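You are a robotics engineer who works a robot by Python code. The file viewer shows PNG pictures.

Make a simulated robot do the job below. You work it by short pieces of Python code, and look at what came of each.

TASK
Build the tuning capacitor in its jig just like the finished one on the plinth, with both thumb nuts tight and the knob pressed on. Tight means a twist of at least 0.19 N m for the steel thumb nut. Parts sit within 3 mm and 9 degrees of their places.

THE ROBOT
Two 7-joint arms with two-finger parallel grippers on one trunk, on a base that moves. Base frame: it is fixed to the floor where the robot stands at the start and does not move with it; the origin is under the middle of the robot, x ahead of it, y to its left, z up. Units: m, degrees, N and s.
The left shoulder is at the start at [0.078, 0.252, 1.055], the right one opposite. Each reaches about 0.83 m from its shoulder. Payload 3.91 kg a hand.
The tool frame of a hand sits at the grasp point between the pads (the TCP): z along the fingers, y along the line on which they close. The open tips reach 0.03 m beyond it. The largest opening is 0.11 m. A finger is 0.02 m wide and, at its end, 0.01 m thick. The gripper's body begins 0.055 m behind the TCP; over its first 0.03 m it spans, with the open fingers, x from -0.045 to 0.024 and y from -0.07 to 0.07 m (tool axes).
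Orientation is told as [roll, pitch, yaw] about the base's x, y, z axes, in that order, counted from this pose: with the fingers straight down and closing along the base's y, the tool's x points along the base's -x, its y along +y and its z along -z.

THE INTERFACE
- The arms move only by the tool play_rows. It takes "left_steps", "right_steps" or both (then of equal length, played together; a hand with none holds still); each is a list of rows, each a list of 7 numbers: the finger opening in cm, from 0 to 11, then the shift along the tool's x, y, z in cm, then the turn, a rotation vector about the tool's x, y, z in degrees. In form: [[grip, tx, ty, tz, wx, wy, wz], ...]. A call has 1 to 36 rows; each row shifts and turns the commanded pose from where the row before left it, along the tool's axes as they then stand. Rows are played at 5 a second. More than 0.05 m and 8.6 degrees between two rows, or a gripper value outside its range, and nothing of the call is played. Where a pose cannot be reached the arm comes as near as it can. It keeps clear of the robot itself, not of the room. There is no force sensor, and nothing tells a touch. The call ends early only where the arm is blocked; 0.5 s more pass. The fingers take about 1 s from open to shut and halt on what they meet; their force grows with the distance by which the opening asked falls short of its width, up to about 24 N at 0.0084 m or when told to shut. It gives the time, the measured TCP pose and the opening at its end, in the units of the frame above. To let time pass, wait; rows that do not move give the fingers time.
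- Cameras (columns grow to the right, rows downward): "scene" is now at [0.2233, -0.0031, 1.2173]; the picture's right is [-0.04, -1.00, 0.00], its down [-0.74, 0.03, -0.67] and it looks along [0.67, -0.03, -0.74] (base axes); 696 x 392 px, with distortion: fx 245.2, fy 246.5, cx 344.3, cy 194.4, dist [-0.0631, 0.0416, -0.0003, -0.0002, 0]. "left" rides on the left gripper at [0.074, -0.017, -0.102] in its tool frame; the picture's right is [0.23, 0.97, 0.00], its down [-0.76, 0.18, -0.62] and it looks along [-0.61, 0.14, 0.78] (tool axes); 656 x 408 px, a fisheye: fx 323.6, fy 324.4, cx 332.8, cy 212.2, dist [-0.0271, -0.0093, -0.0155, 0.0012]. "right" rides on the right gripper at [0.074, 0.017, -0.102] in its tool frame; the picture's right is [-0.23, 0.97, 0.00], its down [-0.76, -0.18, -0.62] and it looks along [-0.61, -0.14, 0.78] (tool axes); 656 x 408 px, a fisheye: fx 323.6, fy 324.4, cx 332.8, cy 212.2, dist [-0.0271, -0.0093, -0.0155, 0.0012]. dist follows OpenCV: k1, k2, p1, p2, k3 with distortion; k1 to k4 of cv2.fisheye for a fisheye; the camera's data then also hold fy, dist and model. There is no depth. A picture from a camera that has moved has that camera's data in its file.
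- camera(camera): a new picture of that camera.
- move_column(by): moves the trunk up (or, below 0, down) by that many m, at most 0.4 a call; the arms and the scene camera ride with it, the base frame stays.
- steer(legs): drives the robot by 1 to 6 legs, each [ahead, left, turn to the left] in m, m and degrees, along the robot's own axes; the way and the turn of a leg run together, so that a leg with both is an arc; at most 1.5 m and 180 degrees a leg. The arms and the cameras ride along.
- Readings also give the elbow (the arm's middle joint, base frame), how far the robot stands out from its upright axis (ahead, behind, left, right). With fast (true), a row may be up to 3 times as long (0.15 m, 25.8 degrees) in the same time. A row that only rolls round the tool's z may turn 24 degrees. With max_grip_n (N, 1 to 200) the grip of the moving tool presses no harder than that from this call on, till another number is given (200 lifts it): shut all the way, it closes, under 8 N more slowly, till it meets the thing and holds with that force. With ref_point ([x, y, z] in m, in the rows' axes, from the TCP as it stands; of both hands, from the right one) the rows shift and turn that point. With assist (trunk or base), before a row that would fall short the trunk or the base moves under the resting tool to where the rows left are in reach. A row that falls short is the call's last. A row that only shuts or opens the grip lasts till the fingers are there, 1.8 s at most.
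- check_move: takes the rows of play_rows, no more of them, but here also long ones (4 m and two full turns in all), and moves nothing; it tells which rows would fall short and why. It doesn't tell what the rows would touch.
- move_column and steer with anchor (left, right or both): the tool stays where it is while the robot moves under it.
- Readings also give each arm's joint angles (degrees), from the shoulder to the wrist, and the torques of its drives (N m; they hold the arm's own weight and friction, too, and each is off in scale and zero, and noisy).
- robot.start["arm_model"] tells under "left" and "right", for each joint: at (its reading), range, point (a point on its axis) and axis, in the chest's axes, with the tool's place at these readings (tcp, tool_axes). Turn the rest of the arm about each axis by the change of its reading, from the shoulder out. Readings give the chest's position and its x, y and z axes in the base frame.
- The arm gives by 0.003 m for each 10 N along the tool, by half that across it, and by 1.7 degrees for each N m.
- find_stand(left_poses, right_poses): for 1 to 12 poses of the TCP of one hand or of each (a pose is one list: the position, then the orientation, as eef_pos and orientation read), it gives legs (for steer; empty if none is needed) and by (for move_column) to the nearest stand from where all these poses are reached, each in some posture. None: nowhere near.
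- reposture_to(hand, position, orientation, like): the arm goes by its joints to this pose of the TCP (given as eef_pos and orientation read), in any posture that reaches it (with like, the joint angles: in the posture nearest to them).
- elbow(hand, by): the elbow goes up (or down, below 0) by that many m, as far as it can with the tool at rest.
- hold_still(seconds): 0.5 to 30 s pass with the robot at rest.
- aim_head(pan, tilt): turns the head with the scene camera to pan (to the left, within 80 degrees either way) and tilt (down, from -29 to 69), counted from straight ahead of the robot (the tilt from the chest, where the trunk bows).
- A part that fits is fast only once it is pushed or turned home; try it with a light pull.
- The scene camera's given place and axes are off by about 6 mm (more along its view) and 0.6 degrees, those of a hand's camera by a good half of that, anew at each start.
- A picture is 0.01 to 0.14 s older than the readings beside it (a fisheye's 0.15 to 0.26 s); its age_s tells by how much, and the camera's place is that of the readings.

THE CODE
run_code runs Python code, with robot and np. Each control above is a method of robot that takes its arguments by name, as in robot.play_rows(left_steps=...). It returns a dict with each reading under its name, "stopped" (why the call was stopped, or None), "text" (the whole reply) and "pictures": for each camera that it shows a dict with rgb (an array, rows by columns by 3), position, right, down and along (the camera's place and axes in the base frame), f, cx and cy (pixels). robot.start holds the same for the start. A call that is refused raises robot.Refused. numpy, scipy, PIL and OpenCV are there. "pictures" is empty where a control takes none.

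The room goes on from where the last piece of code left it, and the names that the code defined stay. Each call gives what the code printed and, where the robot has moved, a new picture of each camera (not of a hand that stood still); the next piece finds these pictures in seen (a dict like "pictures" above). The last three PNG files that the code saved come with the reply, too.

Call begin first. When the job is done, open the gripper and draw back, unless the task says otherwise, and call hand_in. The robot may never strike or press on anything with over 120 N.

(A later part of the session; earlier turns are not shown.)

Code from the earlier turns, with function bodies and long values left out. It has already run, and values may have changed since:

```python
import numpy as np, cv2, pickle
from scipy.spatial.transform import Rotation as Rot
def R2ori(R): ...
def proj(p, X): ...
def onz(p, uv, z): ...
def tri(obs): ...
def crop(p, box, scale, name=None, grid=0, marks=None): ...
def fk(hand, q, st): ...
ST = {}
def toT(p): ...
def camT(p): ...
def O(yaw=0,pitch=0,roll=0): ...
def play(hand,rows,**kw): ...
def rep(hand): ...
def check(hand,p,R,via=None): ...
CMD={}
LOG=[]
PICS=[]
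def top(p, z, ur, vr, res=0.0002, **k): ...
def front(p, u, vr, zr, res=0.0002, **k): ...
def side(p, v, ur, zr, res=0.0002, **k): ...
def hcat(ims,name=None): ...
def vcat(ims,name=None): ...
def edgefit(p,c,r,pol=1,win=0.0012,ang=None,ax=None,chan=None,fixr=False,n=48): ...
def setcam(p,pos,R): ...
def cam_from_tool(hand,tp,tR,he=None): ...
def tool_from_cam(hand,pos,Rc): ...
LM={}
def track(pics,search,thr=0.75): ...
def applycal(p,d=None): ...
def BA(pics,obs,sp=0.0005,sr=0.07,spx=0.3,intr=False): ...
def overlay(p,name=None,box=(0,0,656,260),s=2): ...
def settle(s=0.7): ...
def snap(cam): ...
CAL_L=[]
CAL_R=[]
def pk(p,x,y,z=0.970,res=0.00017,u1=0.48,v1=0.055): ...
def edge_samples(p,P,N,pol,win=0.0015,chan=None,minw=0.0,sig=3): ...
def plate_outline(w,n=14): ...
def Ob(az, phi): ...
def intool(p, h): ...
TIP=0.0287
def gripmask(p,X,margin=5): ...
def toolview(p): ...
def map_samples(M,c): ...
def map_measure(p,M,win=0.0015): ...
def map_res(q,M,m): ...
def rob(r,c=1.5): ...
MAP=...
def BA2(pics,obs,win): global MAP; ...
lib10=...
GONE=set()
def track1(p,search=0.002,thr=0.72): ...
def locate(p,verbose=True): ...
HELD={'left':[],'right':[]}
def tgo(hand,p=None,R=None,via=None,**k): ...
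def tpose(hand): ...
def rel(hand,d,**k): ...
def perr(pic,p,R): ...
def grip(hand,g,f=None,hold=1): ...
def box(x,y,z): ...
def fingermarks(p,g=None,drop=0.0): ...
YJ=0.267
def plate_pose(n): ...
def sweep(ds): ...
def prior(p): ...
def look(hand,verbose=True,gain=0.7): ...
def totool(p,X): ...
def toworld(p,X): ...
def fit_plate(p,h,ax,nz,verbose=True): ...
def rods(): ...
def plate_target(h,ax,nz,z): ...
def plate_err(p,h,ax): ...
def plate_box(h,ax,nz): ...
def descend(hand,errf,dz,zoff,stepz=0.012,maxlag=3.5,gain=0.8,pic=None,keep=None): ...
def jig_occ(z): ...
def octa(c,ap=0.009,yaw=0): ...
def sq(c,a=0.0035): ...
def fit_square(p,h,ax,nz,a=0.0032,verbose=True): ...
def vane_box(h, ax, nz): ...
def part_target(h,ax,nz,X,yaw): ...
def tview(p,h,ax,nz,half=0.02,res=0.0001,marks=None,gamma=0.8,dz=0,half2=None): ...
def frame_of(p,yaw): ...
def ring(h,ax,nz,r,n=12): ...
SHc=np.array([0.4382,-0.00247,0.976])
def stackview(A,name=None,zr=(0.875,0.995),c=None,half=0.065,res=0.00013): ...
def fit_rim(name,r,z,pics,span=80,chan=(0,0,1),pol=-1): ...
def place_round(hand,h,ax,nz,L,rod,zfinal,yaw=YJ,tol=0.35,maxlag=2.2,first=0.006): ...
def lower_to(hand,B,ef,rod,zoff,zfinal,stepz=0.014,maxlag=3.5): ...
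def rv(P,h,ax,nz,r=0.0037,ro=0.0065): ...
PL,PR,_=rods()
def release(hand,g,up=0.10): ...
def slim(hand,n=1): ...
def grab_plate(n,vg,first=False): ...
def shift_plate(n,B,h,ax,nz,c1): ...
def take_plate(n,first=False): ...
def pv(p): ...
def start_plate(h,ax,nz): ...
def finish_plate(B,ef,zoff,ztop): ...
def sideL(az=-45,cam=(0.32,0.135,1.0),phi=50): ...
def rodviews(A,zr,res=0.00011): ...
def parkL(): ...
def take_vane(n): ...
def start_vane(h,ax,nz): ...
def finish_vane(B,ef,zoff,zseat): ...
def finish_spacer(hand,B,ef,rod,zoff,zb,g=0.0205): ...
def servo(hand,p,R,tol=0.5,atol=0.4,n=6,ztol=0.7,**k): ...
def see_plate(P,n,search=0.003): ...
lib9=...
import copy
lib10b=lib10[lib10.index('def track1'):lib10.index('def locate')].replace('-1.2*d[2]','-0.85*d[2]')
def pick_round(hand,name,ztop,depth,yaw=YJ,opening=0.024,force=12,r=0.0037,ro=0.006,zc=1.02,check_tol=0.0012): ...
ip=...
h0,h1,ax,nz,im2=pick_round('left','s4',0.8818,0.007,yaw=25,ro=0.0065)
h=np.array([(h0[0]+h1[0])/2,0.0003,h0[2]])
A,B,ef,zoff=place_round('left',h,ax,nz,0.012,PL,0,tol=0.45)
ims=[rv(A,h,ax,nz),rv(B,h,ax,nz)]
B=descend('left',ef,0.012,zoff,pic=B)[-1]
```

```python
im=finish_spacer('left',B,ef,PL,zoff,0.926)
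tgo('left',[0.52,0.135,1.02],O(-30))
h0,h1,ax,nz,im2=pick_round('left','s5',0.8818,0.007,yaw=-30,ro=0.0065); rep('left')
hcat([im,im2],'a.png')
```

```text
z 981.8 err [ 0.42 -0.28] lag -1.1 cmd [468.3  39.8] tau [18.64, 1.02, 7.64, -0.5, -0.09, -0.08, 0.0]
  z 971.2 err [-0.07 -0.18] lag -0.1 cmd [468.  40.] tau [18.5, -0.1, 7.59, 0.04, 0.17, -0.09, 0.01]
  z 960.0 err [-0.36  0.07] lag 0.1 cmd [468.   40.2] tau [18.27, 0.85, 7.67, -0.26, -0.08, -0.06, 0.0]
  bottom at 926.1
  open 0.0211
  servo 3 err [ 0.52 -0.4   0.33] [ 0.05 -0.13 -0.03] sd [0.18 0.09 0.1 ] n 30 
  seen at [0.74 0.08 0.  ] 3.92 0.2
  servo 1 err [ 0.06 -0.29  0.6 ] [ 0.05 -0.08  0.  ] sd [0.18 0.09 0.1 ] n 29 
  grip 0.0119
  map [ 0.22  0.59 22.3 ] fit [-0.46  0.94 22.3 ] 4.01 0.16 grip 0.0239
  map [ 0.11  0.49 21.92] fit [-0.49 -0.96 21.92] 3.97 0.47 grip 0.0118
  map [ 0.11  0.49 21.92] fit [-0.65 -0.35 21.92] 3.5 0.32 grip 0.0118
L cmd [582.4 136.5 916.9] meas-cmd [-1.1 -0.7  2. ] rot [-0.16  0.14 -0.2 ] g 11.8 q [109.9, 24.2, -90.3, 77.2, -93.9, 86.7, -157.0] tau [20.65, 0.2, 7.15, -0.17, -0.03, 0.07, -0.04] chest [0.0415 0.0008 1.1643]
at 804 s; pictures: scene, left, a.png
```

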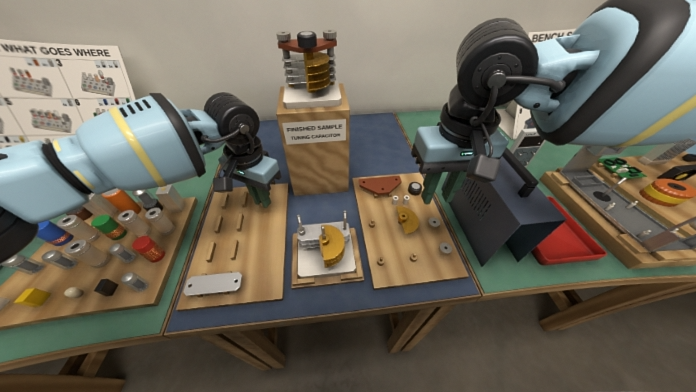

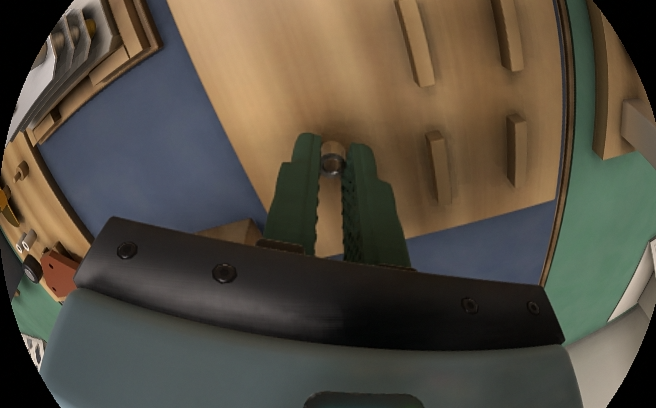

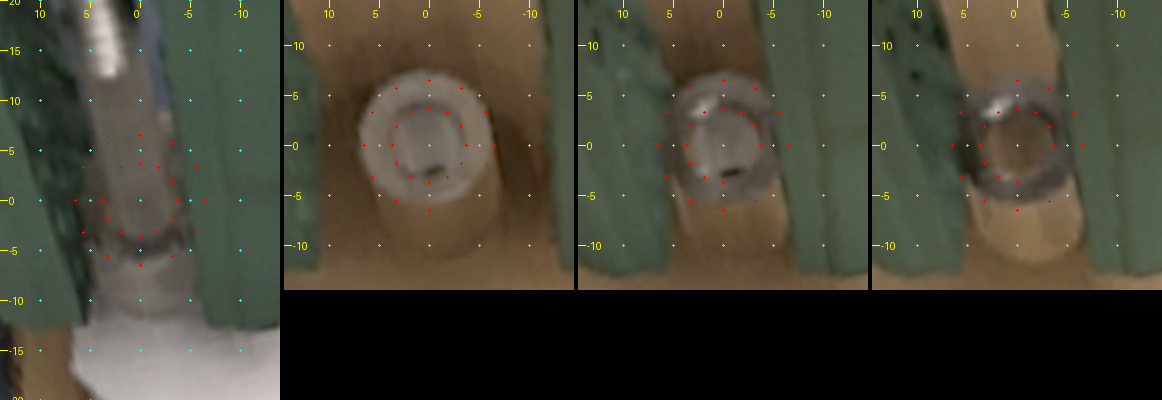

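```python
h=np.array([-0.00045,0.0002,h0[2]])
tgo('left',[0.50,0.135,1.025],O(-20),via=[([0.56,0.14,0.97],None)])
A,B,ef,zoff=place_round('left',h,ax,nz,0.012,PR,0,tol=0.45); ims=[rv(A,h,ax,nz),rv(B,h,ax,nz)]
if B['tp'][2]-B['cp'][2]-zoff<0.0016: B=descend('left',ef,0.012,zoff,pic=B)[-1]; ims.append(rv(B,h,ax,nz))
hcat(ims,'a.png')
```

```text
servo 2 err [-0.3   0.15 -0.48] [0.14 0.3  0.12] sd [0.09 0.12 0.11] n 71 
  hover [-0.48  0.24  1.52] zoff 2.4 [18.95, 1.04, 7.48, -0.75, -0.11, -0.04, 0.01]
  z 1005.6 err [0.55 0.07] lag -0.4 cmd [469.  -43.2] tau [19.17, 1.29, 7.51, -0.75, -0.11, -0.04, 0.0]
  z 993.7 err [0.58 0.11] lag -0.3 cmd [468.5 -43.2] tau [18.89, 0.98, 7.46, -0.53, -0.11, -0.04, 0.0]
at 815 s; pictures: scene, left, a.png
```

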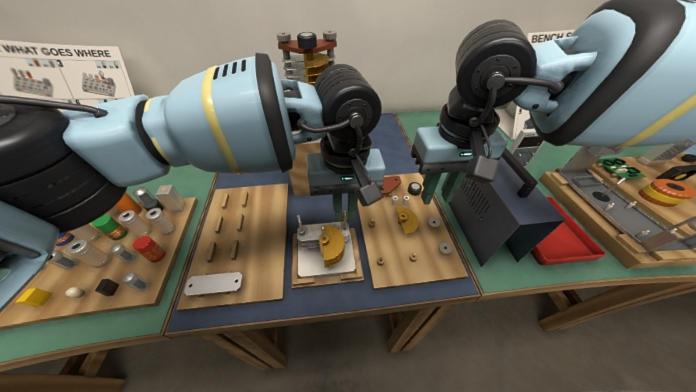

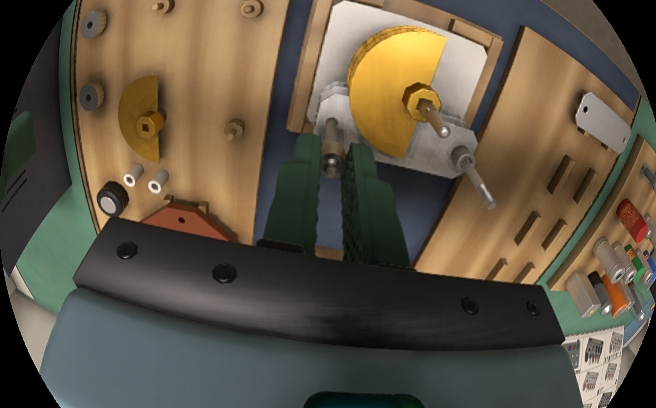

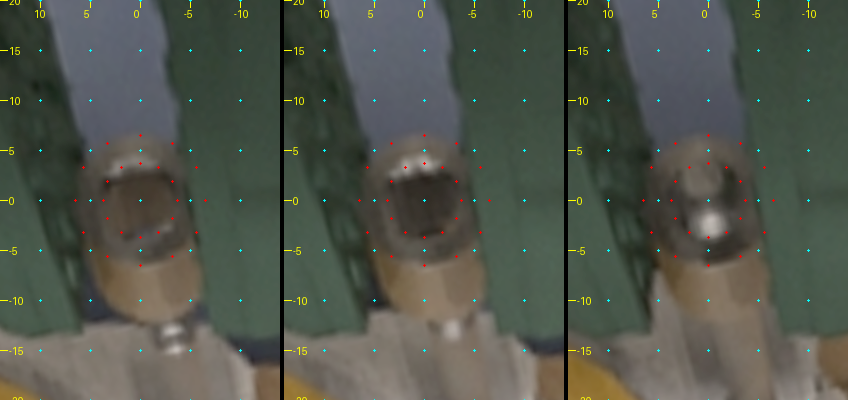

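```python
im=finish_spacer('left',B,ef,PR,zoff,0.930,g=0.0195)
B,h,ax,nz=grab_plate('p1',0.218,first=True)
A=shift_plate('p1',B,h,ax,nz,[0.3995,0.1952])
h,ax,nz=take_plate('p1')
A,B,ef,zoff=start_plate(h,ax,nz)
hcat([pv(A),pv(B)],'a.png')
```

```text
z 978.1 err [-0.18 -0.16] lag -0.9 cmd [468.  -43.3] tau [19.3, 1.45, 7.67, -1.07, -0.61, -0.25, -0.01]
  z 962.9 err [-0.2   0.21] lag -1.0 cmd [468.2 -43.2] tau [18.68, 1.99, 6.71, -0.74, -0.33, 0.52, -0.01]
  bottom at 929.0
  open 0.0197
  servo 1 err [-0.46 -0.42 -0.63] [ 0.22 -0.11  0.31] sd [0.15 0.31 0.36] n 20 
  plate: hole [50.09  0.22 30.88] r 3.46 res 0.06 edge off -0.03 width 35.94 35.95 far [-33.91  -0.41  31.2 ]
  servo 0 err [-0.28 -0.1   0.28] [ 0.22 -0.1   0.31] sd [0.15 0.32 0.35] n 17 
  grip 0.035
  plate: hole [50.33  0.39 24.25] r 3.45 res 0.05 edge off 0.04 width 35.95 36.12 far [-33.67   0.3   24.58]
  plate centre [398.9 209.9 883.4] hand [399.2 218.1 907.8]
  servo 1 err [ 0.58  0.36 -0.82] [ 0.02  0.04 -0.17] sd [0.15 0.34 0.34] n 13 
  servo 0 err [-0.6   0.11 -0.37] [-0.05  0.   -0.12] sd [0.14 0.34 0.34] n 12 
  open 0.0453
  plate: hole [50.61  0.3  33.44] r 3.46 res 0.05 edge off -0.04 width 35.94 36.04 far [-33.38   0.48  33.82]
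  plate now [398.9 195.8 883.4] 90.31
  servo 3 err [ 0.06  0.26 -0.59] [ 0.25 -0.07 -0.1 ] sd [0.15 0.31 0.36] n 20 
  plate: hole [64.62  0.43 30.83] r 3.44 res 0.04 edge off 0.05 width 36.07 35.89 far [-19.38   0.42  31.19]
  servo 0 err [0.26 0.1  0.35] [-0.26 -0.08 -0.12] sd [0.15 0.31 0.35] n 19 
  grip 0.0353
  plate: hole [64.69  0.6  24.93] r 3.48 res 0.05 edge off 0.02 width 36.13 36.16 far [-19.31   0.4   24.56]
  plate centre [399.1 195.3 883.4] hand [399.5 218.1 908. ]
  plate: hole [64.71  0.62 24.93] r 3.45 res 0.04 edge off -0.01 width 36.16 36.2 far [-19.29   0.43  24.56]
  servo 8 err [ 0.28  0.13 -0.  ] [0.06 0.04 0.16] sd [0.12 0.11 0.18] n 30 
  hover (array([0.44, 0.12, 3.92]), array([0.21, 0.19, 4.02])) 0.5 [18.76, 0.82, 7.59, -0.88, -0.14, -0.09, -0.01]
  z 998.5 err [0.16 0.14] lag -0.1 cmd [468.9  21.1] tau [18.56, 1.51, 7.65, -0.77, -0.15, -0.09, 0.0]
at 863 s; pictures: scene, left, a.png
```

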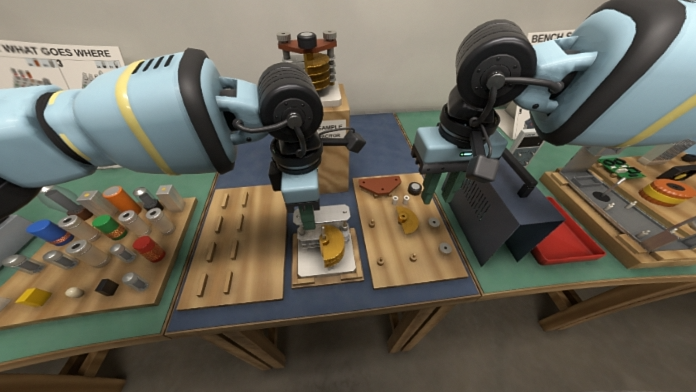

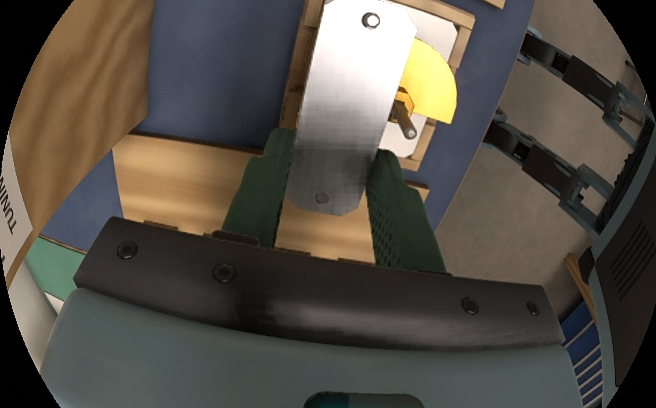

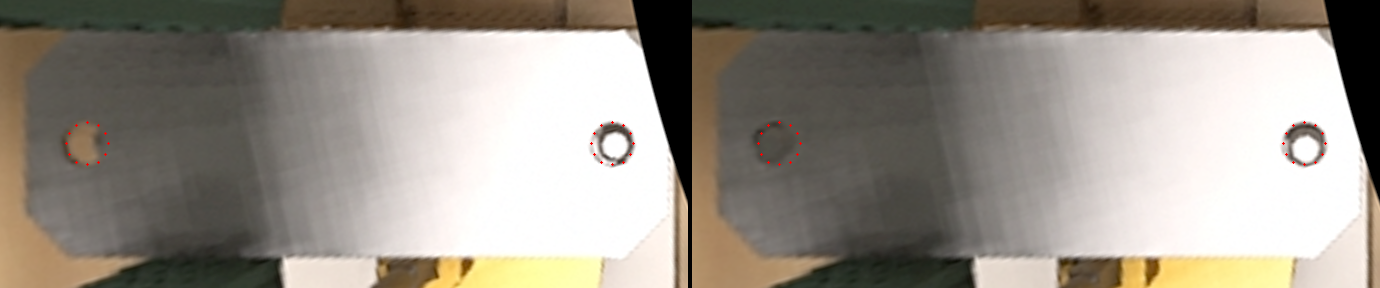

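```python
im=finish_plate(B,ef,zoff,0.9375)
A=sideL(az=-35,cam=(0.305,0.10,1.005),phi=50); i1=stackview(A,zr=(0.865,0.965),res=0.00018)
parkL()
h,ax,nz,im=take_vane('v4')
A,B,ef,zoff=start_vane(h,ax,nz)
hcat([i1,tview(B,h,ax,nz,0.045,0.0002,dz=-0.012)],'a.png')
```

```text
z 987.4 err [ 0.36 -0.76] lag 0.0 cmd [468.8  21. ] tau [18.86, 0.8, 7.71, -0.79, -0.1, -0.13, -0.01]
  z 976.2 err [-0.5   0.38] lag 0.2 cmd [468.5  21.7] tau [18.33, 1.61, 6.89, -0.86, -0.23, 0.53, 0.0]
  z 964.8 err [0.34 0.44] lag 0.1 cmd [468.9  21.3] tau [18.63, 0.56, 7.62, -0.72, -0.19, -0.09, 0.02]
  top at 940.1
  open 0.0431
  loc: edges 24 holes 0 med 0.71 dev [-0.53 -1.04 -0.27] sd [0.2  0.13 0.36] true [417.51  41.19 996.48] [ -0.15 -49.86 -35.18]
  servo 0 err [-0.58 -0.32  0.84] [-0.13 -0.38  0.12] sd [0.07 0.07 0.07] n 32 
  map [-0.36  0.79 33.54]
  square [-0.49  0.84 33.54] size [6.25 6.35]
  servo 0 err [-0.22 -0.29  0.65] [-0.12  0.14 -0.38] sd [0.08 0.07 0.06] n 31 
  grip 0.0178
  map [-0.27  0.01 21.44]
  square [-0.57  0.34 21.44] size [6.1  6.15]
  square [-0.55  0.24 21.44] size [6.3 6.4]
  servo 9 err [-0.37 -0.58 -0.49] [ 0.3   0.03 -0.03] sd [0.14 0.11 0.16] n 41 NOT IN TOL
  hover [-0.39 -0.39  1.51] zoff -0.1 [12.82, 0.53, 10.87, -1.87, -0.05, 0.15, 0.1]
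  z 1007.4 err [ 0.04 -0.1 ] lag 0.4 cmd [438.7  -2.5] tau [12.61, -0.25, 10.82, -0.76, 0.54, 0.21, 0.1]
  z 1000.5 err [ 0.14 -0.23] lag 0.5 cmd [438.6  -2.4] tau [12.89, 0.49, 10.84, -1.53, 0.05, 0.18, 0.11]
  z 993.8 err [0.01 0.02] lag 0.8 cmd [438.5  -2.2] tau [12.21, -0.22, 10.55, -0.74, 0.48, 0.21, 0.1]
  z 986.4 err [ 0.12 -0.04] lag 0.4 cmd [438.5  -2.2] tau [12.86, 0.53, 10.96, -1.63, 0.02, 0.18, 0.1]
  bottom 950.9
at 907 s; pictures: scene, right, left, a.png
```

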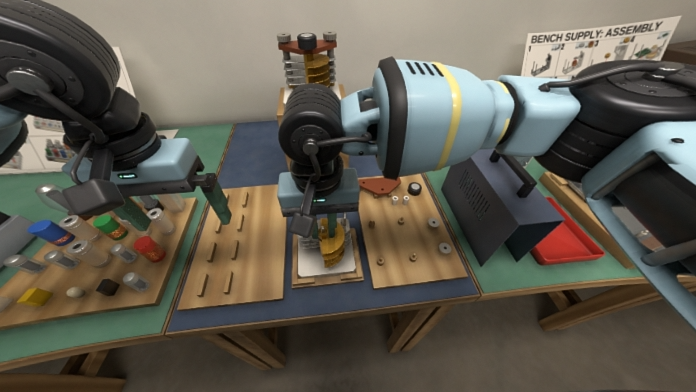

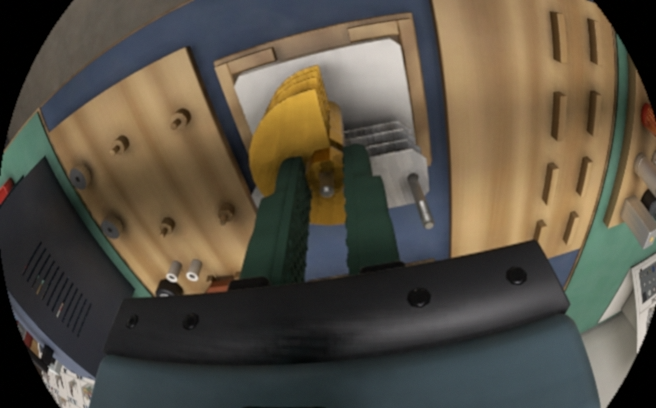

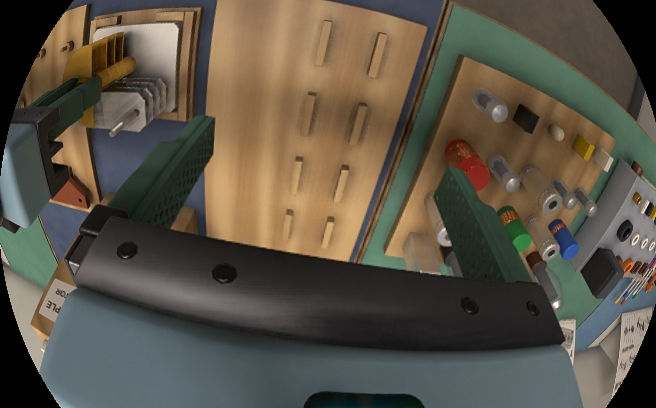

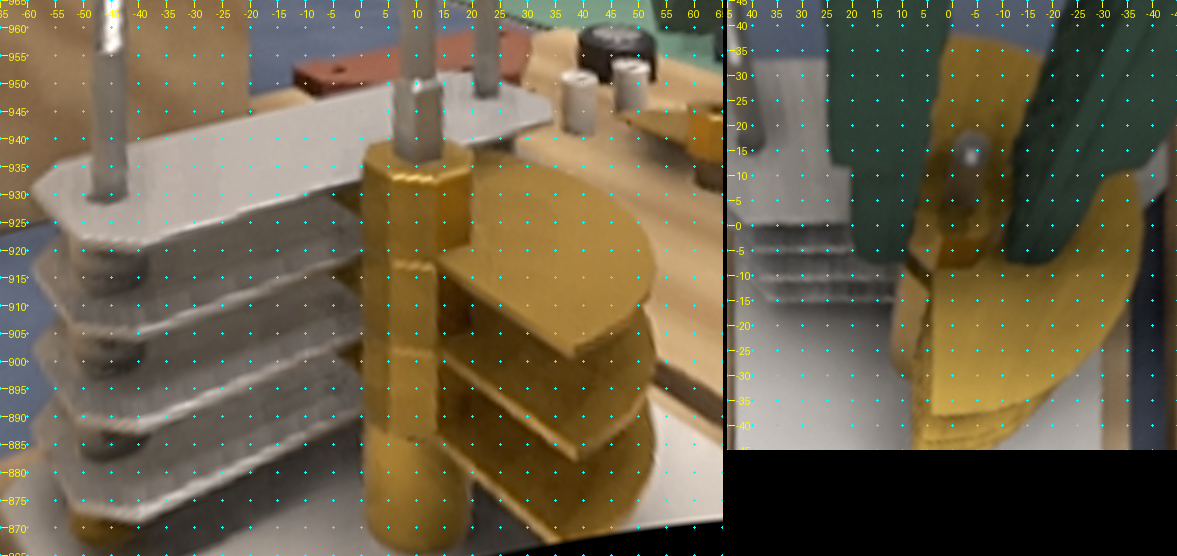

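```python
im=finish_vane(B,ef,zoff,0.9425)
h0,h1,ax,nz,im2=pick_round('right','t2',0.8901,0.009,yaw=-90,ro=0.0065,r=0.0034,opening=0.023); rep('right')
im2.save('a.png')
```

```text
z 979.1 err [0.09 0.02] lag -0.1 cmd [438.4  -2.2] tau [12.96, 0.42, 10.99, -1.51, 0.01, 0.18, 0.1]
  bottom at 943.6
  open 0.0265
  servo 0 err [ 0.43 -0.44  0.28] [-0.11  0.11  0.29] sd [0.05 0.07 0.12] n 25 
  seen at [-0.14  0.03  0.  ] 3.43 0.16
  servo 1 err [-0.22  0.12  0.11] [-0.11  0.08  0.33] sd [0.05 0.07 0.12] n 23 
  grip 0.0107
  map [-0.09  0.65 19.81] fit [-0.09  0.42 19.81] 3.57 0.13 grip 0.0224
  map [-0.34  0.69 19.99] fit [ 0.63  0.57 19.99] 2.72 0.35 grip 0.0107
  map [-0.34  0.69 19.99] fit [ 0.77  0.75 19.99] 2.61 0.22 grip 0.0107
R cmd [ 562.4 -201.7  924.3] meas-cmd [ 0.6 -1.  -0.2] rot [-0.19 -0.08 -0.03] g 10.7 q [116.9, 35.6, -98.5, 86.8, -88.4, 82.6, -38.9] tau [13.87, -0.07, 10.42, -1.26, -0.04, 0.15, 0.11] chest [ 0.0417 -0.0004  1.1605]
at 925 s; pictures: scene, right, a.png
```

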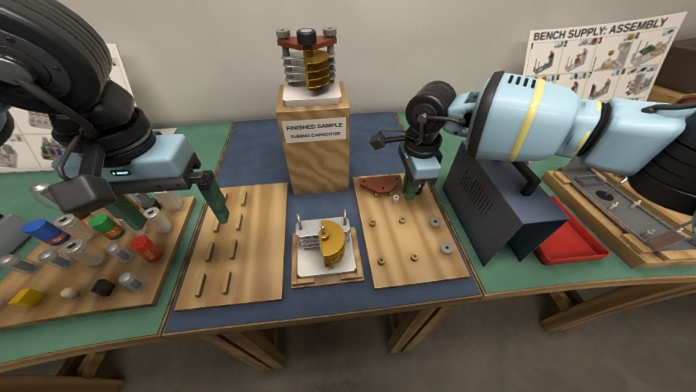

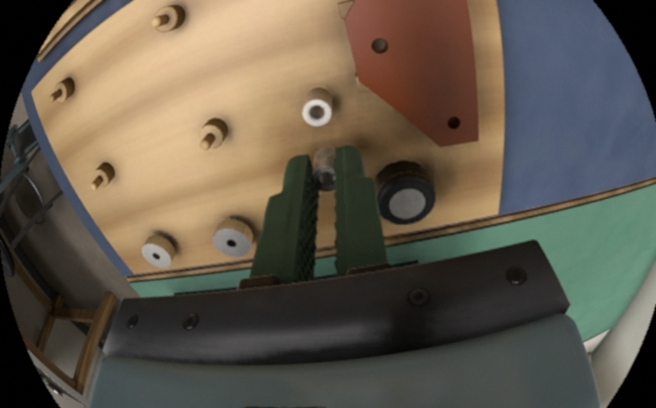

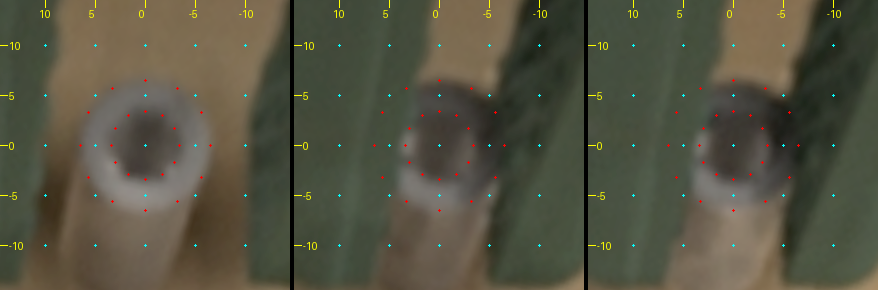

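```python
tgo('left',[0.43,0.27,1.08],O(0),grip=0.06)
h=np.array([-0.00025,0.00045,h0[2]])
tgo('right',[0.49,-0.17,1.035],O(YJ),via=[([0.55,-0.20,0.99],None)])
def rv(P,h,ax,nz,r=0.0037,ro=0.0065,L=0.02): return tview(P,h,ax,nz,0.014,0.0001,marks=np.vstack([ring(h,ax,nz,r),ring(h,ax,nz,ro),ring(h-L*nz,ax,nz,ro)[4:9]]),gamma=0.7,half2=0.025)
A,B,ef,zoff=place_round('right',h,ax,nz,0.020,PL,0,tol=0.45); ims=[rv(A,h,ax,nz),rv(B,h,ax,nz)]
hcat(ims,'a.png')
```

```text
servo 5 err [-0.11  0.4  -0.24] [ 0.06 -0.1   0.02] sd [0.13 0.17 0.14] n 56 
  hover [-0.04  0.44  1.76] zoff -0.4 [13.26, 1.14, 10.54, -2.06, -0.02, 0.17, 0.09]
  z 1012.6 err [-0.02  0.37] lag 0.3 cmd [468.1  40.4] tau [13.41, 0.79, 10.64, -2.02, -0.05, 0.14, 0.09]
at 941 s; pictures: scene, right, left, a.png
```

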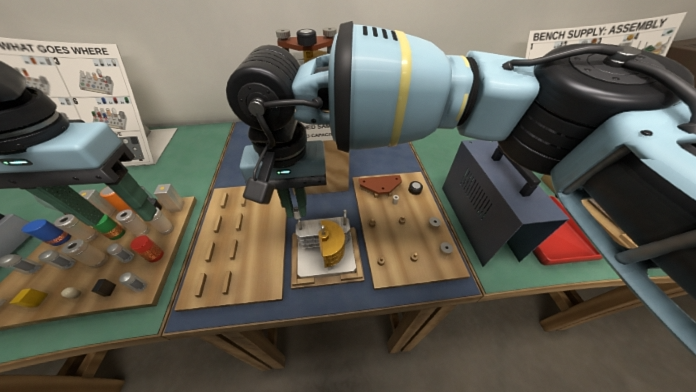

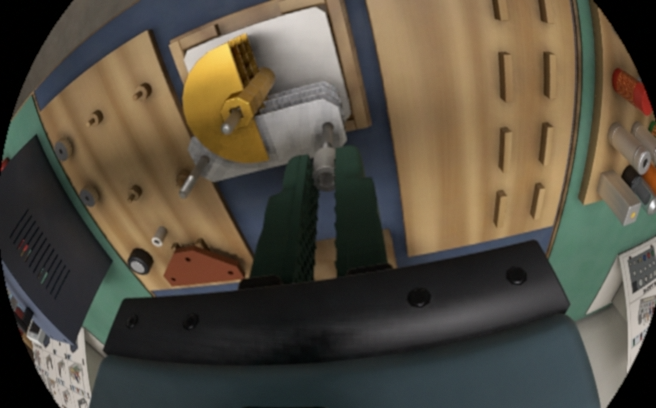

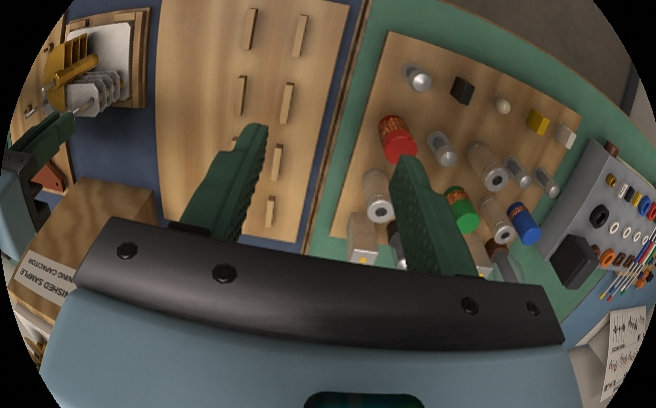

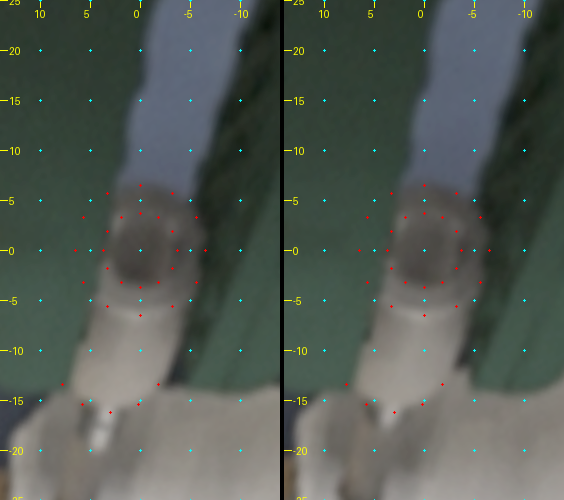

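```python
im=finish_spacer('right',B,ef,PL,zoff,0.9395)
tgo('right',[0.48,-0.17,1.03],O(YJ))
h0,h1,ax,nz,im2=pick_round('right','t1',0.8901,0.009,ro=0.0065,r=0.0034,opening=0.023)
h=np.array([h0[0],0.00045,h0[2]])
tgo('right',[0.50,-0.17,1.035],O(YJ),via=[([0.56,-0.177,0.99],None)])
A,B,ef,zoff=place_round('right',h,ax,nz,0.020,PR,0,tol=0.45)
vcat([hcat([im,rv(A,h,ax,nz),rv(B,h,ax,nz)]),im2],'a.png')
```

```text
z 1001.6 err [ 0.12 -0.57] lag 0.3 cmd [468.1  40.1] tau [13.4, 0.73, 10.73, -1.88, -0.03, 0.16, 0.1]
  z 991.1 err [ 0.16 -0.04] lag 0.7 cmd [468.   40.5] tau [13.45, 1.63, 10.07, -2.67, -0.52, 0.36, 0.1]
  z 980.5 err [0.25 0.16] lag 1.0 cmd [467.9  40.5] tau [13.67, 0.49, 10.63, -1.66, -0.03, 0.17, 0.11]
  bottom at 940.5
  open 0.0204
  servo 2 err [-0.59 -0.32 -0.53] [-0.31  0.13 -0.03] sd [0.1  0.08 0.09] n 23 
  seen at [-0.49 -0.01  0.  ] 3.51 0.15
  servo 0 err [-0.32  0.55  0.35] [ 0.18  0.13 -0.07] sd [0.1  0.08 0.08] n 22 
  grip 0.0109
  map [-0.37 -0.21 20.05] fit [ 0.3   0.   20.05] 3.36 0.15 grip 0.0229
  map [-0.29 -0.05 20.14] fit [ 0.37  0.45 20.15] 3.26 0.18 grip 0.0108
  map [-0.29 -0.05 20.14] fit [ 0.32  0.62 20.15] 3.29 0.32 grip 0.0108
  servo 2 err [-0.31 -0.28  0.38] [ 0.04  0.21 -0.2 ] sd [0.12 0.1  0.11] n 78 
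  hover [-0.46 -0.25  2.38] zoff -0.1 [13.05, 0.31, 10.66, -1.91, -0.04, 0.14, 0.08]
  z 1013.0 err [-0.14 -0.01] lag 0.0 cmd [467.8 -44. ] tau [12.98, 0.54, 10.55, -1.59, 0.08, 0.28, 0.1]
at 970 s; pictures: scene, right, a.png
```

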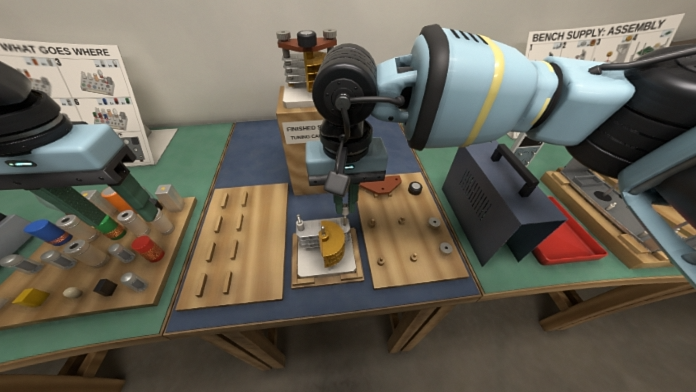

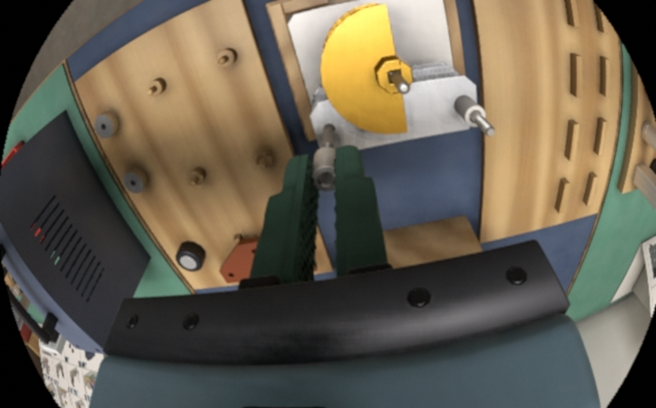

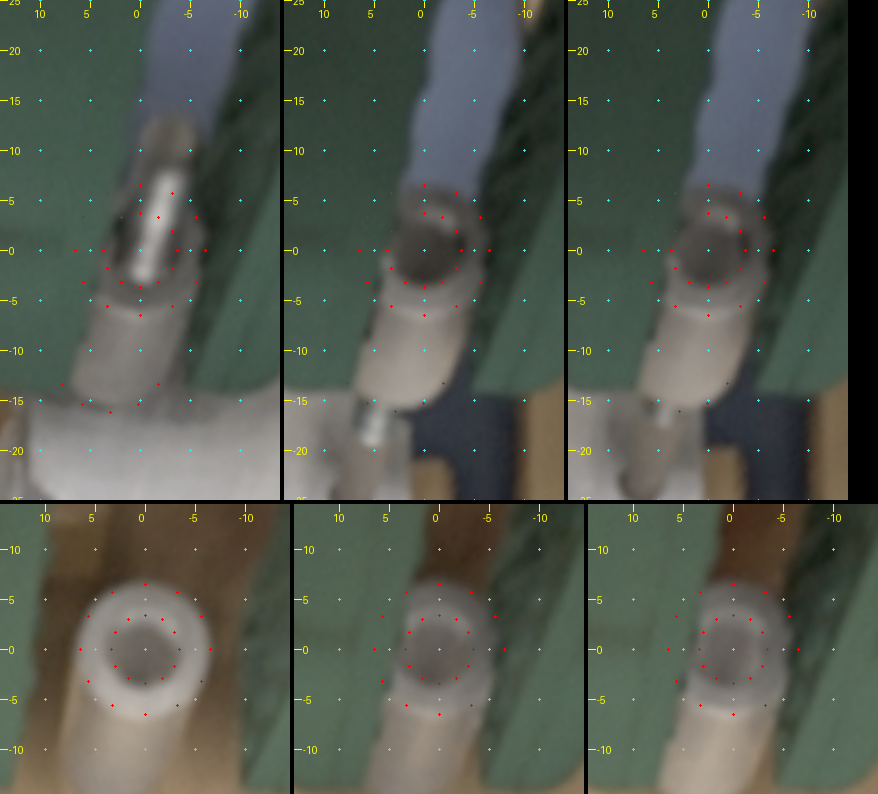

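```python
im=finish_spacer('right',B,ef,PR,zoff,0.9395)
tgo('right',[0.50,-0.17,1.03],O(YJ),grip=0.062)
A=look('right')
def yawpath(p,y0,y1,n=4): return [(p,O(y0+(y1-y0)*(i+1)/n)) for i in range(n)]
p0=CMD['right']['p']; via=yawpath(p0,0,-270)
print(check('right',[0.611,-0.153,0.91],O(90),via=via+[([0.611,-0.153,1.0],O(90))]))
print(check('right',[0.453,-0.002,0.985],O(90),via=via+[([0.453,-0.002,1.03],O(90))]))
hcat([top(CAL_R[i],0.8888,(0.57,0.655),(-0.22,-0.09),0.0002,tick=0.005,gamma=0.8) for i in (2,7)],'a.png')
```

```text
z 1002.0 err [-0.48  0.21] lag 0.2 cmd [468. -44.] tau [13.05, 0.11, 10.78, -1.7, 0.02, 0.18, 0.09]
  z 991.6 err [0.3  0.11] lag 0.8 cmd [468.3 -44.1] tau [13.16, 0.71, 10.68, -1.55, -0.01, 0.16, 0.08]
  z 980.5 err [0.44 0.25] lag 0.9 cmd [468.1 -44.2] tau [13.14, 0.16, 10.77, -1.19, -0.03, 0.16, 0.12]
  bottom at 940.4
  open 0.0207
  loc: edges 58 holes 3 med 0.61 dev [-0.16 -0.05  0.22] sd [0.13 0.11 0.12] true [ 498.07 -170.76 1031.29] [-0.26 -0.05  0.41]
every row is in reach
every row is in reach
at 979 s; pictures: scene, right, a.png
```

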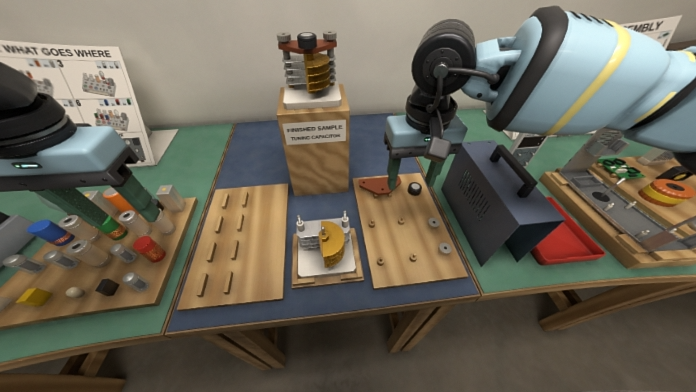

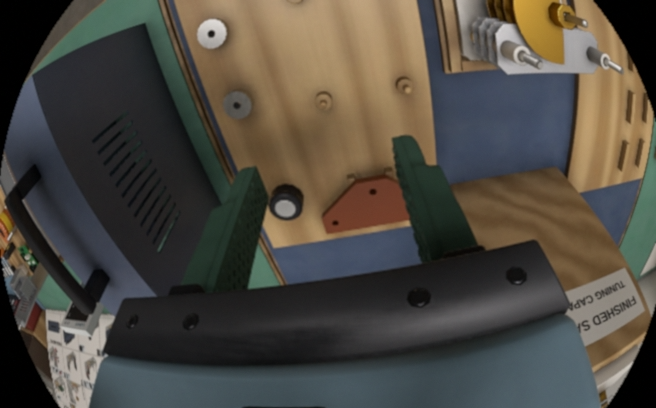

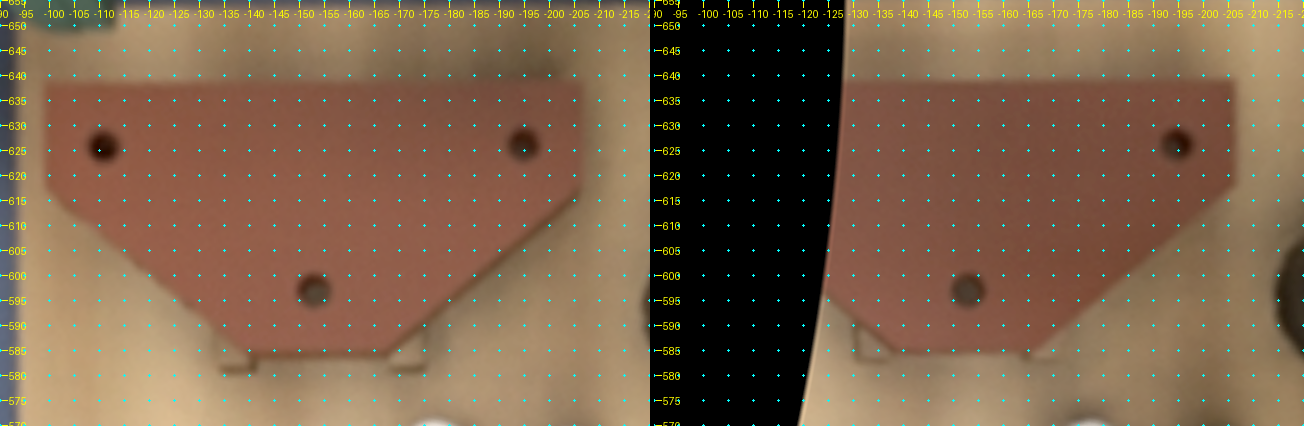

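```python
P1,P2=A,CAL_R[0]
print(P1['position'],P2['position'])
vcat([crop(P1,(0,0,330,330),2.2,grid=20),],'a.png'); crop(P2,(0,0,330,330),2.2,'b.png',grid=20)
for l in LOG:
    if l['hand']=='right' and l['cp'][2]<0.912 and l['cp'][1]<-0.19:
        p_,R_,pts=fk('right',l['q'],{'chest axes':l['axes'],'chest position':l['chest']}); print(l['cp'].round(3),'elbow',toT(pts[3]).round(3),'wrist',toT(pts[5]).round(3))
```

```text
[ 0.42322281 -0.14993328  1.1324611 ] [ 0.35325063 -0.17895579  1.15402572]
[ 0.563 -0.201  0.909] elbow [ 0.349 -0.421  1.148] wrist [ 0.563 -0.204  1.101]
[ 0.562 -0.202  0.909] elbow [ 0.348 -0.422  1.149] wrist [ 0.562 -0.205  1.101]
at 979 s; pictures: a.png, b.png
```

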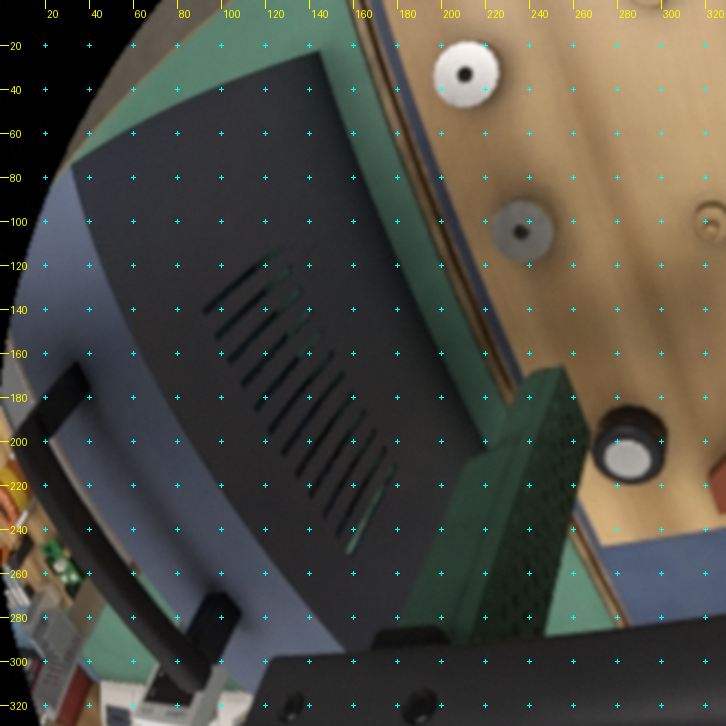

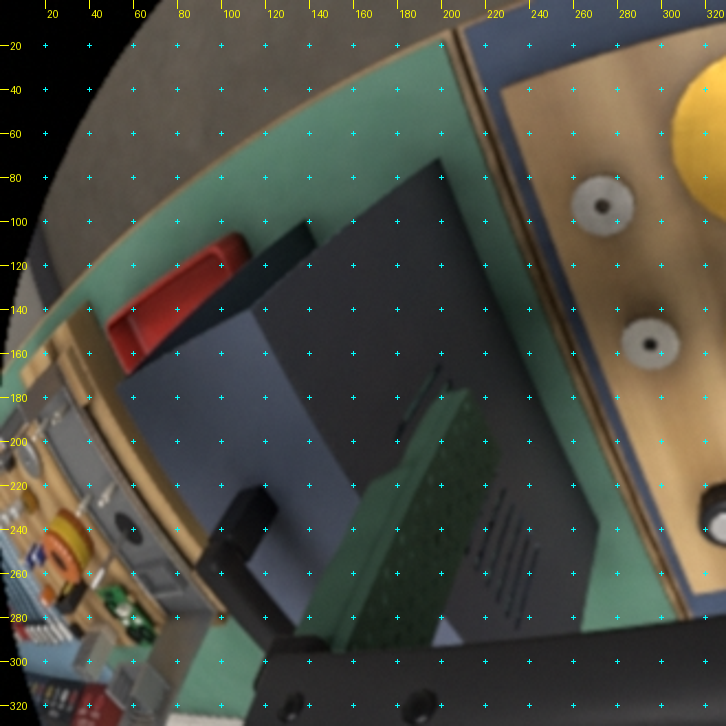

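```python
print('bottom near',tri([(P1,(144.5,23)),(P2,(199.5,71))]))
print('top near',tri([(P1,(31,73.5)),(P2,(113.5,139.5))]))
print('bottom far',onz(P2,(272,238),0.858))
print('handle foot near',tri([(P1,(40,176)),(P2,(125,231))]))
print('handle top near',tri([(P1,(5,190)),(P2,(90,255))]))
print('top edge',[onz(P1,uv,1.0).round(3) for uv in [(60,156),(100,232),(150,290)]])
def spin(hand,deg,p=None):
    c=CMD[hand]; n=int(np.ceil(abs(deg)/20)); R=c['R'].copy(); zt=R.T@np.array([0,0,1.])
    rows=[[c['g']*100,0,0,0,0,0,float(np.sign(zt[2])*deg/n)]]*n
    r,ok=play(hand,rows); c['R']=R@Rot.from_euler('z',np.sign(zt[2])*deg,degrees=True).as_matrix()
    if not ok: print(r['text']); raise RuntimeError('spin fell short')
tgo('right',[0.48,-0.16,1.05],O(0))
spin('right',-270); settle(); rep('right'); print(ST['text'].split('\n')[11])
```

```text
bottom near (array([ 0.38455563, -0.31690318,  0.86114991]), array([0.2, 0.2]))
top near (array([ 0.38344291, -0.31517223,  1.01182019]), array([0.3, 0.3]))
bottom far [ 0.60719055 -0.3177473   0.858     ]
handle foot near (array([ 0.44657816, -0.3514392 ,  1.01200678]), array([0.2, 0.2]))
handle top near (array([ 0.43294556, -0.35308881,  1.04721208]), array([2.9, 2.8]))
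top edge [array([ 0.445, -0.332,  1.   ]), array([ 0.508, -0.338,  1.   ]), array([ 0.572, -0.332,  1.   ])]
R cmd [ 481.6 -159.  1049.2] meas-cmd [-0.7  0.2  1. ] rot [-0.13 -0.24 -0.1 ] g 62.3 q [138.5, 36.1, -106.6, 104.4, -72.1, 83.6, 154.8] tau [12.08, -0.56, 9.97, -3.6, -0.06, 0.19, 0.1] chest [0.0408 0.0007 1.1673]
right_joint torques: [12.08, -0.56, 9.97, -3.6, -0.06, 0.19, 0.1]
at 983 s; pictures: scene, right
```

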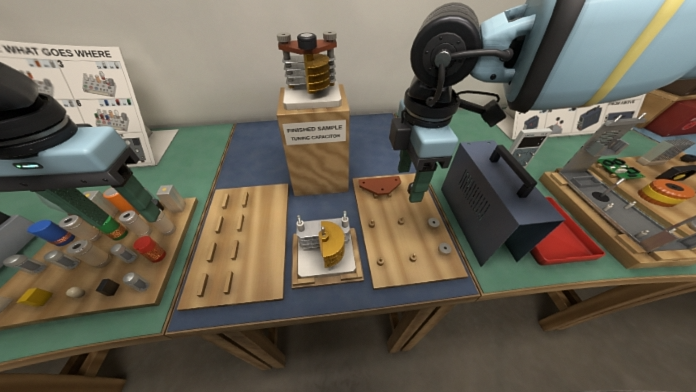

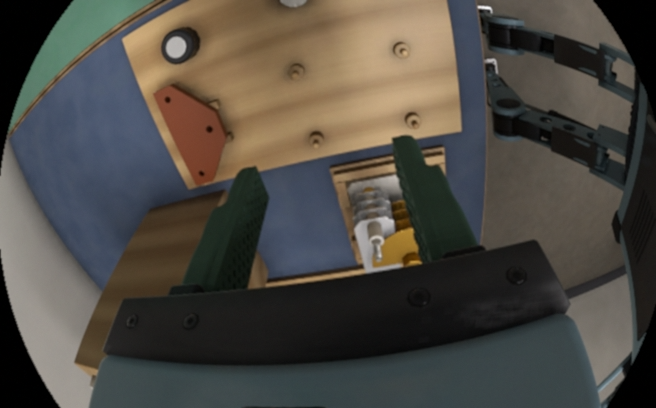

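```python
Rb=O(90+YJ); ZB=0.8888; cb=np.array([0.6117,-0.1527,ZB]); yb=Rb@np.array([0,0.0004,0])
for n in ('bL','bR','bC'): LM[n]['X'][2]=ZB
tgo('right',[cb[0],cb[1],0.97],Rb,grip=0.066,via=[([0.58,-0.16,1.03],None)]); look('right',gain=1)
A=servo('right',cb-yb+[0,0,TIP+0.004],Rb,tol=0.7,atol=0.5,ztol=1); rep('right')
for n in ('bL','bR','bC'):
    GONE.add(n); c1,rf,e=edgefit(A,LM[n]['X'],0.0032); print(n,((c1-LM[n]['X'])*1000).round(2),round(rf*1000,2),round(e*1000,2))
top(A,ZB,(0.56,0.665),(-0.22,-0.08),0.00018,name='a.png',marks=fingermarks(A,drop=0.004),gamma=0.8)
```

```text
loc: edges 58 holes 3 med 0.64 dev [ 0.68 -0.55  0.83] sd [0.09 0.12 0.15] true [ 611.68 -152.97  969.  ] [ 0.03  0.18 90.37]
  servo 1 err [-0.06 -0.29  0.59] [-0.19 -0.01  0.06] sd [0.07 0.1  0.16] n 24 
R cmd [ 612.5 -152.1  920.3] meas-cmd [ 0.4 -0.9  1.5] rot [-0.19 -0.12  0.12] g 66.4 q [120.1, 20.9, -108.9, 67.9, -78.8, 76.5, 134.6] tau [15.4, -0.11, 9.25, -2.62, -0.06, 0.17, 0.1] chest [0.0408 0.0007 1.1673]
bL [0.06 0.01 0.  ] 2.99 0.14
bR [-0.03  0.08  0.  ] 3.18 0.05
bC [-0.04  0.02  0.  ] 3.29 0.06
at 989 s; pictures: scene, right, a.png
```

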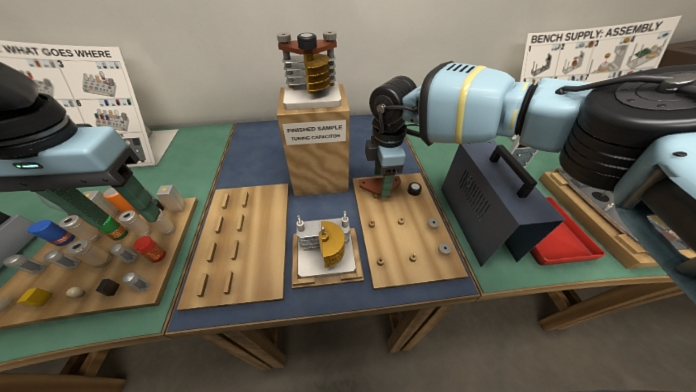

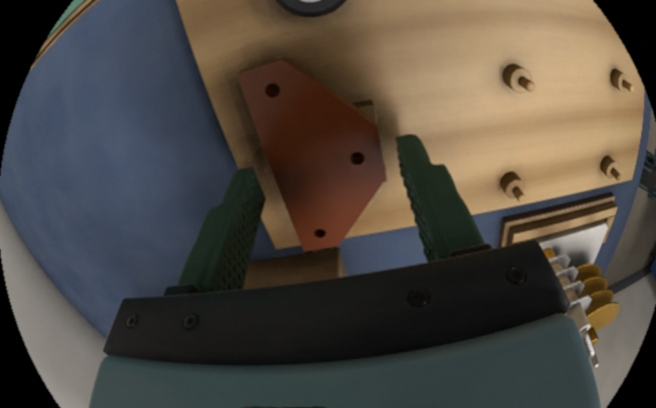

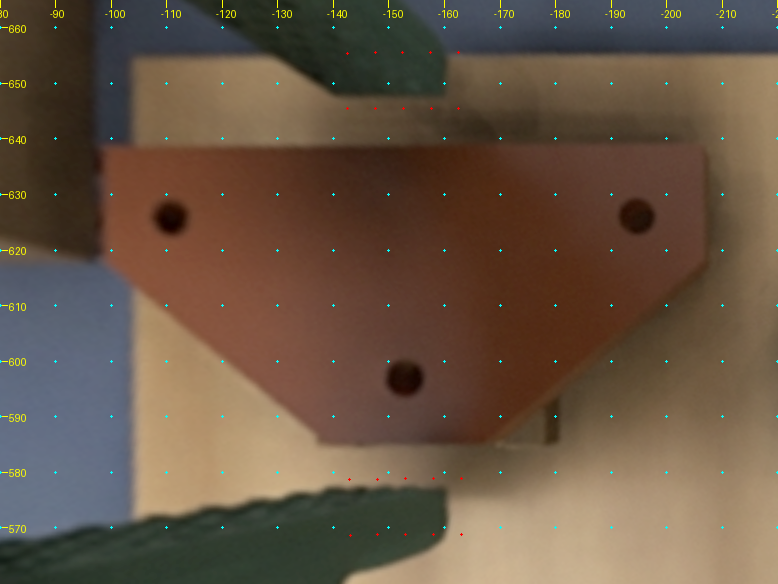

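```python
cb=np.array([0.612,-0.1527,ZB])
A2=servo('right',cb-yb+[0,0,TIP-0.007],Rb,tol=0.7,atol=0.4)
print(grip('right',0.0,20)); B=look('right',gain=0)
ax,nz=frame_of(B,YJ); bb=np.cross(nz,ax)
def fit_bridge(P,Hs):
    out=[]
    for hh in Hs:
        c1,rf,e=edgefit(toolview(P),hh,0.0032,ax=(ax,bb)); out.append(c1); print('  ',(c1*1000).round(2),round(rf*1000,2),round(e*1000,2),end=';')
    out=np.array(out); print(' pitch',round(np.linalg.norm(out[0]-out[1])*1000,2)); return out
H0=np.array([totool(B,LM[n]['X']) for n in ('bL','bR','bC')]); print((H0*1000).round(2)); H1=fit_bridge(B,H0)
cm=H1[:2].mean(0)
HELD['right']=[np.array([cm+a*ax+b_*bb-k*nz for a,b_ in [(0.014,0.055),(0.014,-0.055),(-0.009,0.055),(-0.009,-0.055),(-0.042,0.016),(-0.042,-0.016)] for k in (0,0.008)])]
rel('right',[0,0,0.015],step=0.005); C=look('right'); H=fit_bridge(C,H1)
assert np.abs(H-H1).max()<0.0003
ax_b=H[0]-H[1]; ax_b/=np.linalg.norm(ax_b)
p,R=plate_target(H[1],ax_b,nz,0.9765+0.008+0.002); print(p,R2ori(R))
via=[([0.59,-0.16,1.02],None),([0.50,-0.13,1.025],None),(p+[0,0,0.016],R)]
t=check('right',p-[0,0,0.022],R,via=[(v[0],R) for v in via]); print(t); assert 'every row' in t
tgo('right',p+[0,0,0.008],R,via=via); look('right',gain=1)
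def berr(P): return ((toworld(P,H-0.008*nz)-np.array([PL,PR,SHc]))*1000).round(2)
A=servo('right',p,R,tol=0.35,atol=0.3,n=10); print(berr(A)); rep('right')
crop(A,(100,0,600,290),2.5,'a.png',marks=np.vstack([proj(A,np.array([PL,PR,SHc])),A['m'][1]]))
```

```text
servo 1 err [-0.55  0.25 -0.46] [ 0.15 -0.06 -0.13] sd [0.18 0.33 0.32] n 20 
0.0532
  loc: edges 20 holes 0 med 0.37 dev [ 0.95 -0.47  0.02] sd [0.18 0.33 0.32] true [ 611.86 -152.46  910.03] [-0.05 -0.15 90.13]
[[-41.66 -14.01  21.35]
 [ 42.27 -14.15  21.13]
 [  0.36  14.85  21.22]]
   [-41.91 -13.58  21.35] 3.0 0.07;   [ 41.96 -13.72  21.13] 3.18 0.04;   [ 0.15 15.35 21.22] 3.3 0.11; pitch 83.86
  loc: edges 20 holes 0 med 0.3 dev [ 0.47 -0.58 -0.3 ] sd [0.18 0.32 0.34] true [ 611.61 -152.48  925.06] [-0.02 -0.08 90.13]
   [-41.89 -13.61  21.35] 3.03 0.08;   [ 41.93 -13.69  21.14] 3.18 0.07;   [ 0.07 15.32 21.22] 3.26 0.13; pitch 83.83
[ 0.45376903 -0.00245565  1.00773103] [-0.05355213 -0.14878704 90.21365472]
every row is in reach
  loc: edges 21 holes 0 med 0.41 dev [ 0.51 -0.11 -0.14] sd [0.14 0.31 0.2 ] true [ 453.63   -2.51 1016.27] [-0.04 -0.07 90.07]
  servo 3 err [ 0.23  0.13 -0.1 ] [-0.04 -0.02 -0.1 ] sd [0.13 0.28 0.2 ] n 21 
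[[ 0.31 -0.05  1.88]
 [ 0.17  0.05  1.94]
 [ 0.51  0.08  2.4 ]]
R cmd [ 454.2   -1.1 1007.3] meas-cmd [-0.1 -0.4  0.9] rot [-0.27 -0.22 -0.26] g 53.2 q [133.8, 12.5, -105.5, 97.2, -72.6, 77.0, 170.1] tau [12.98, 0.91, 10.22, -3.68, -0.05, 0.17, 0.08] chest [0.0411 0.0016 1.1657]
at 1003 s; pictures: scene, right, a.png
```

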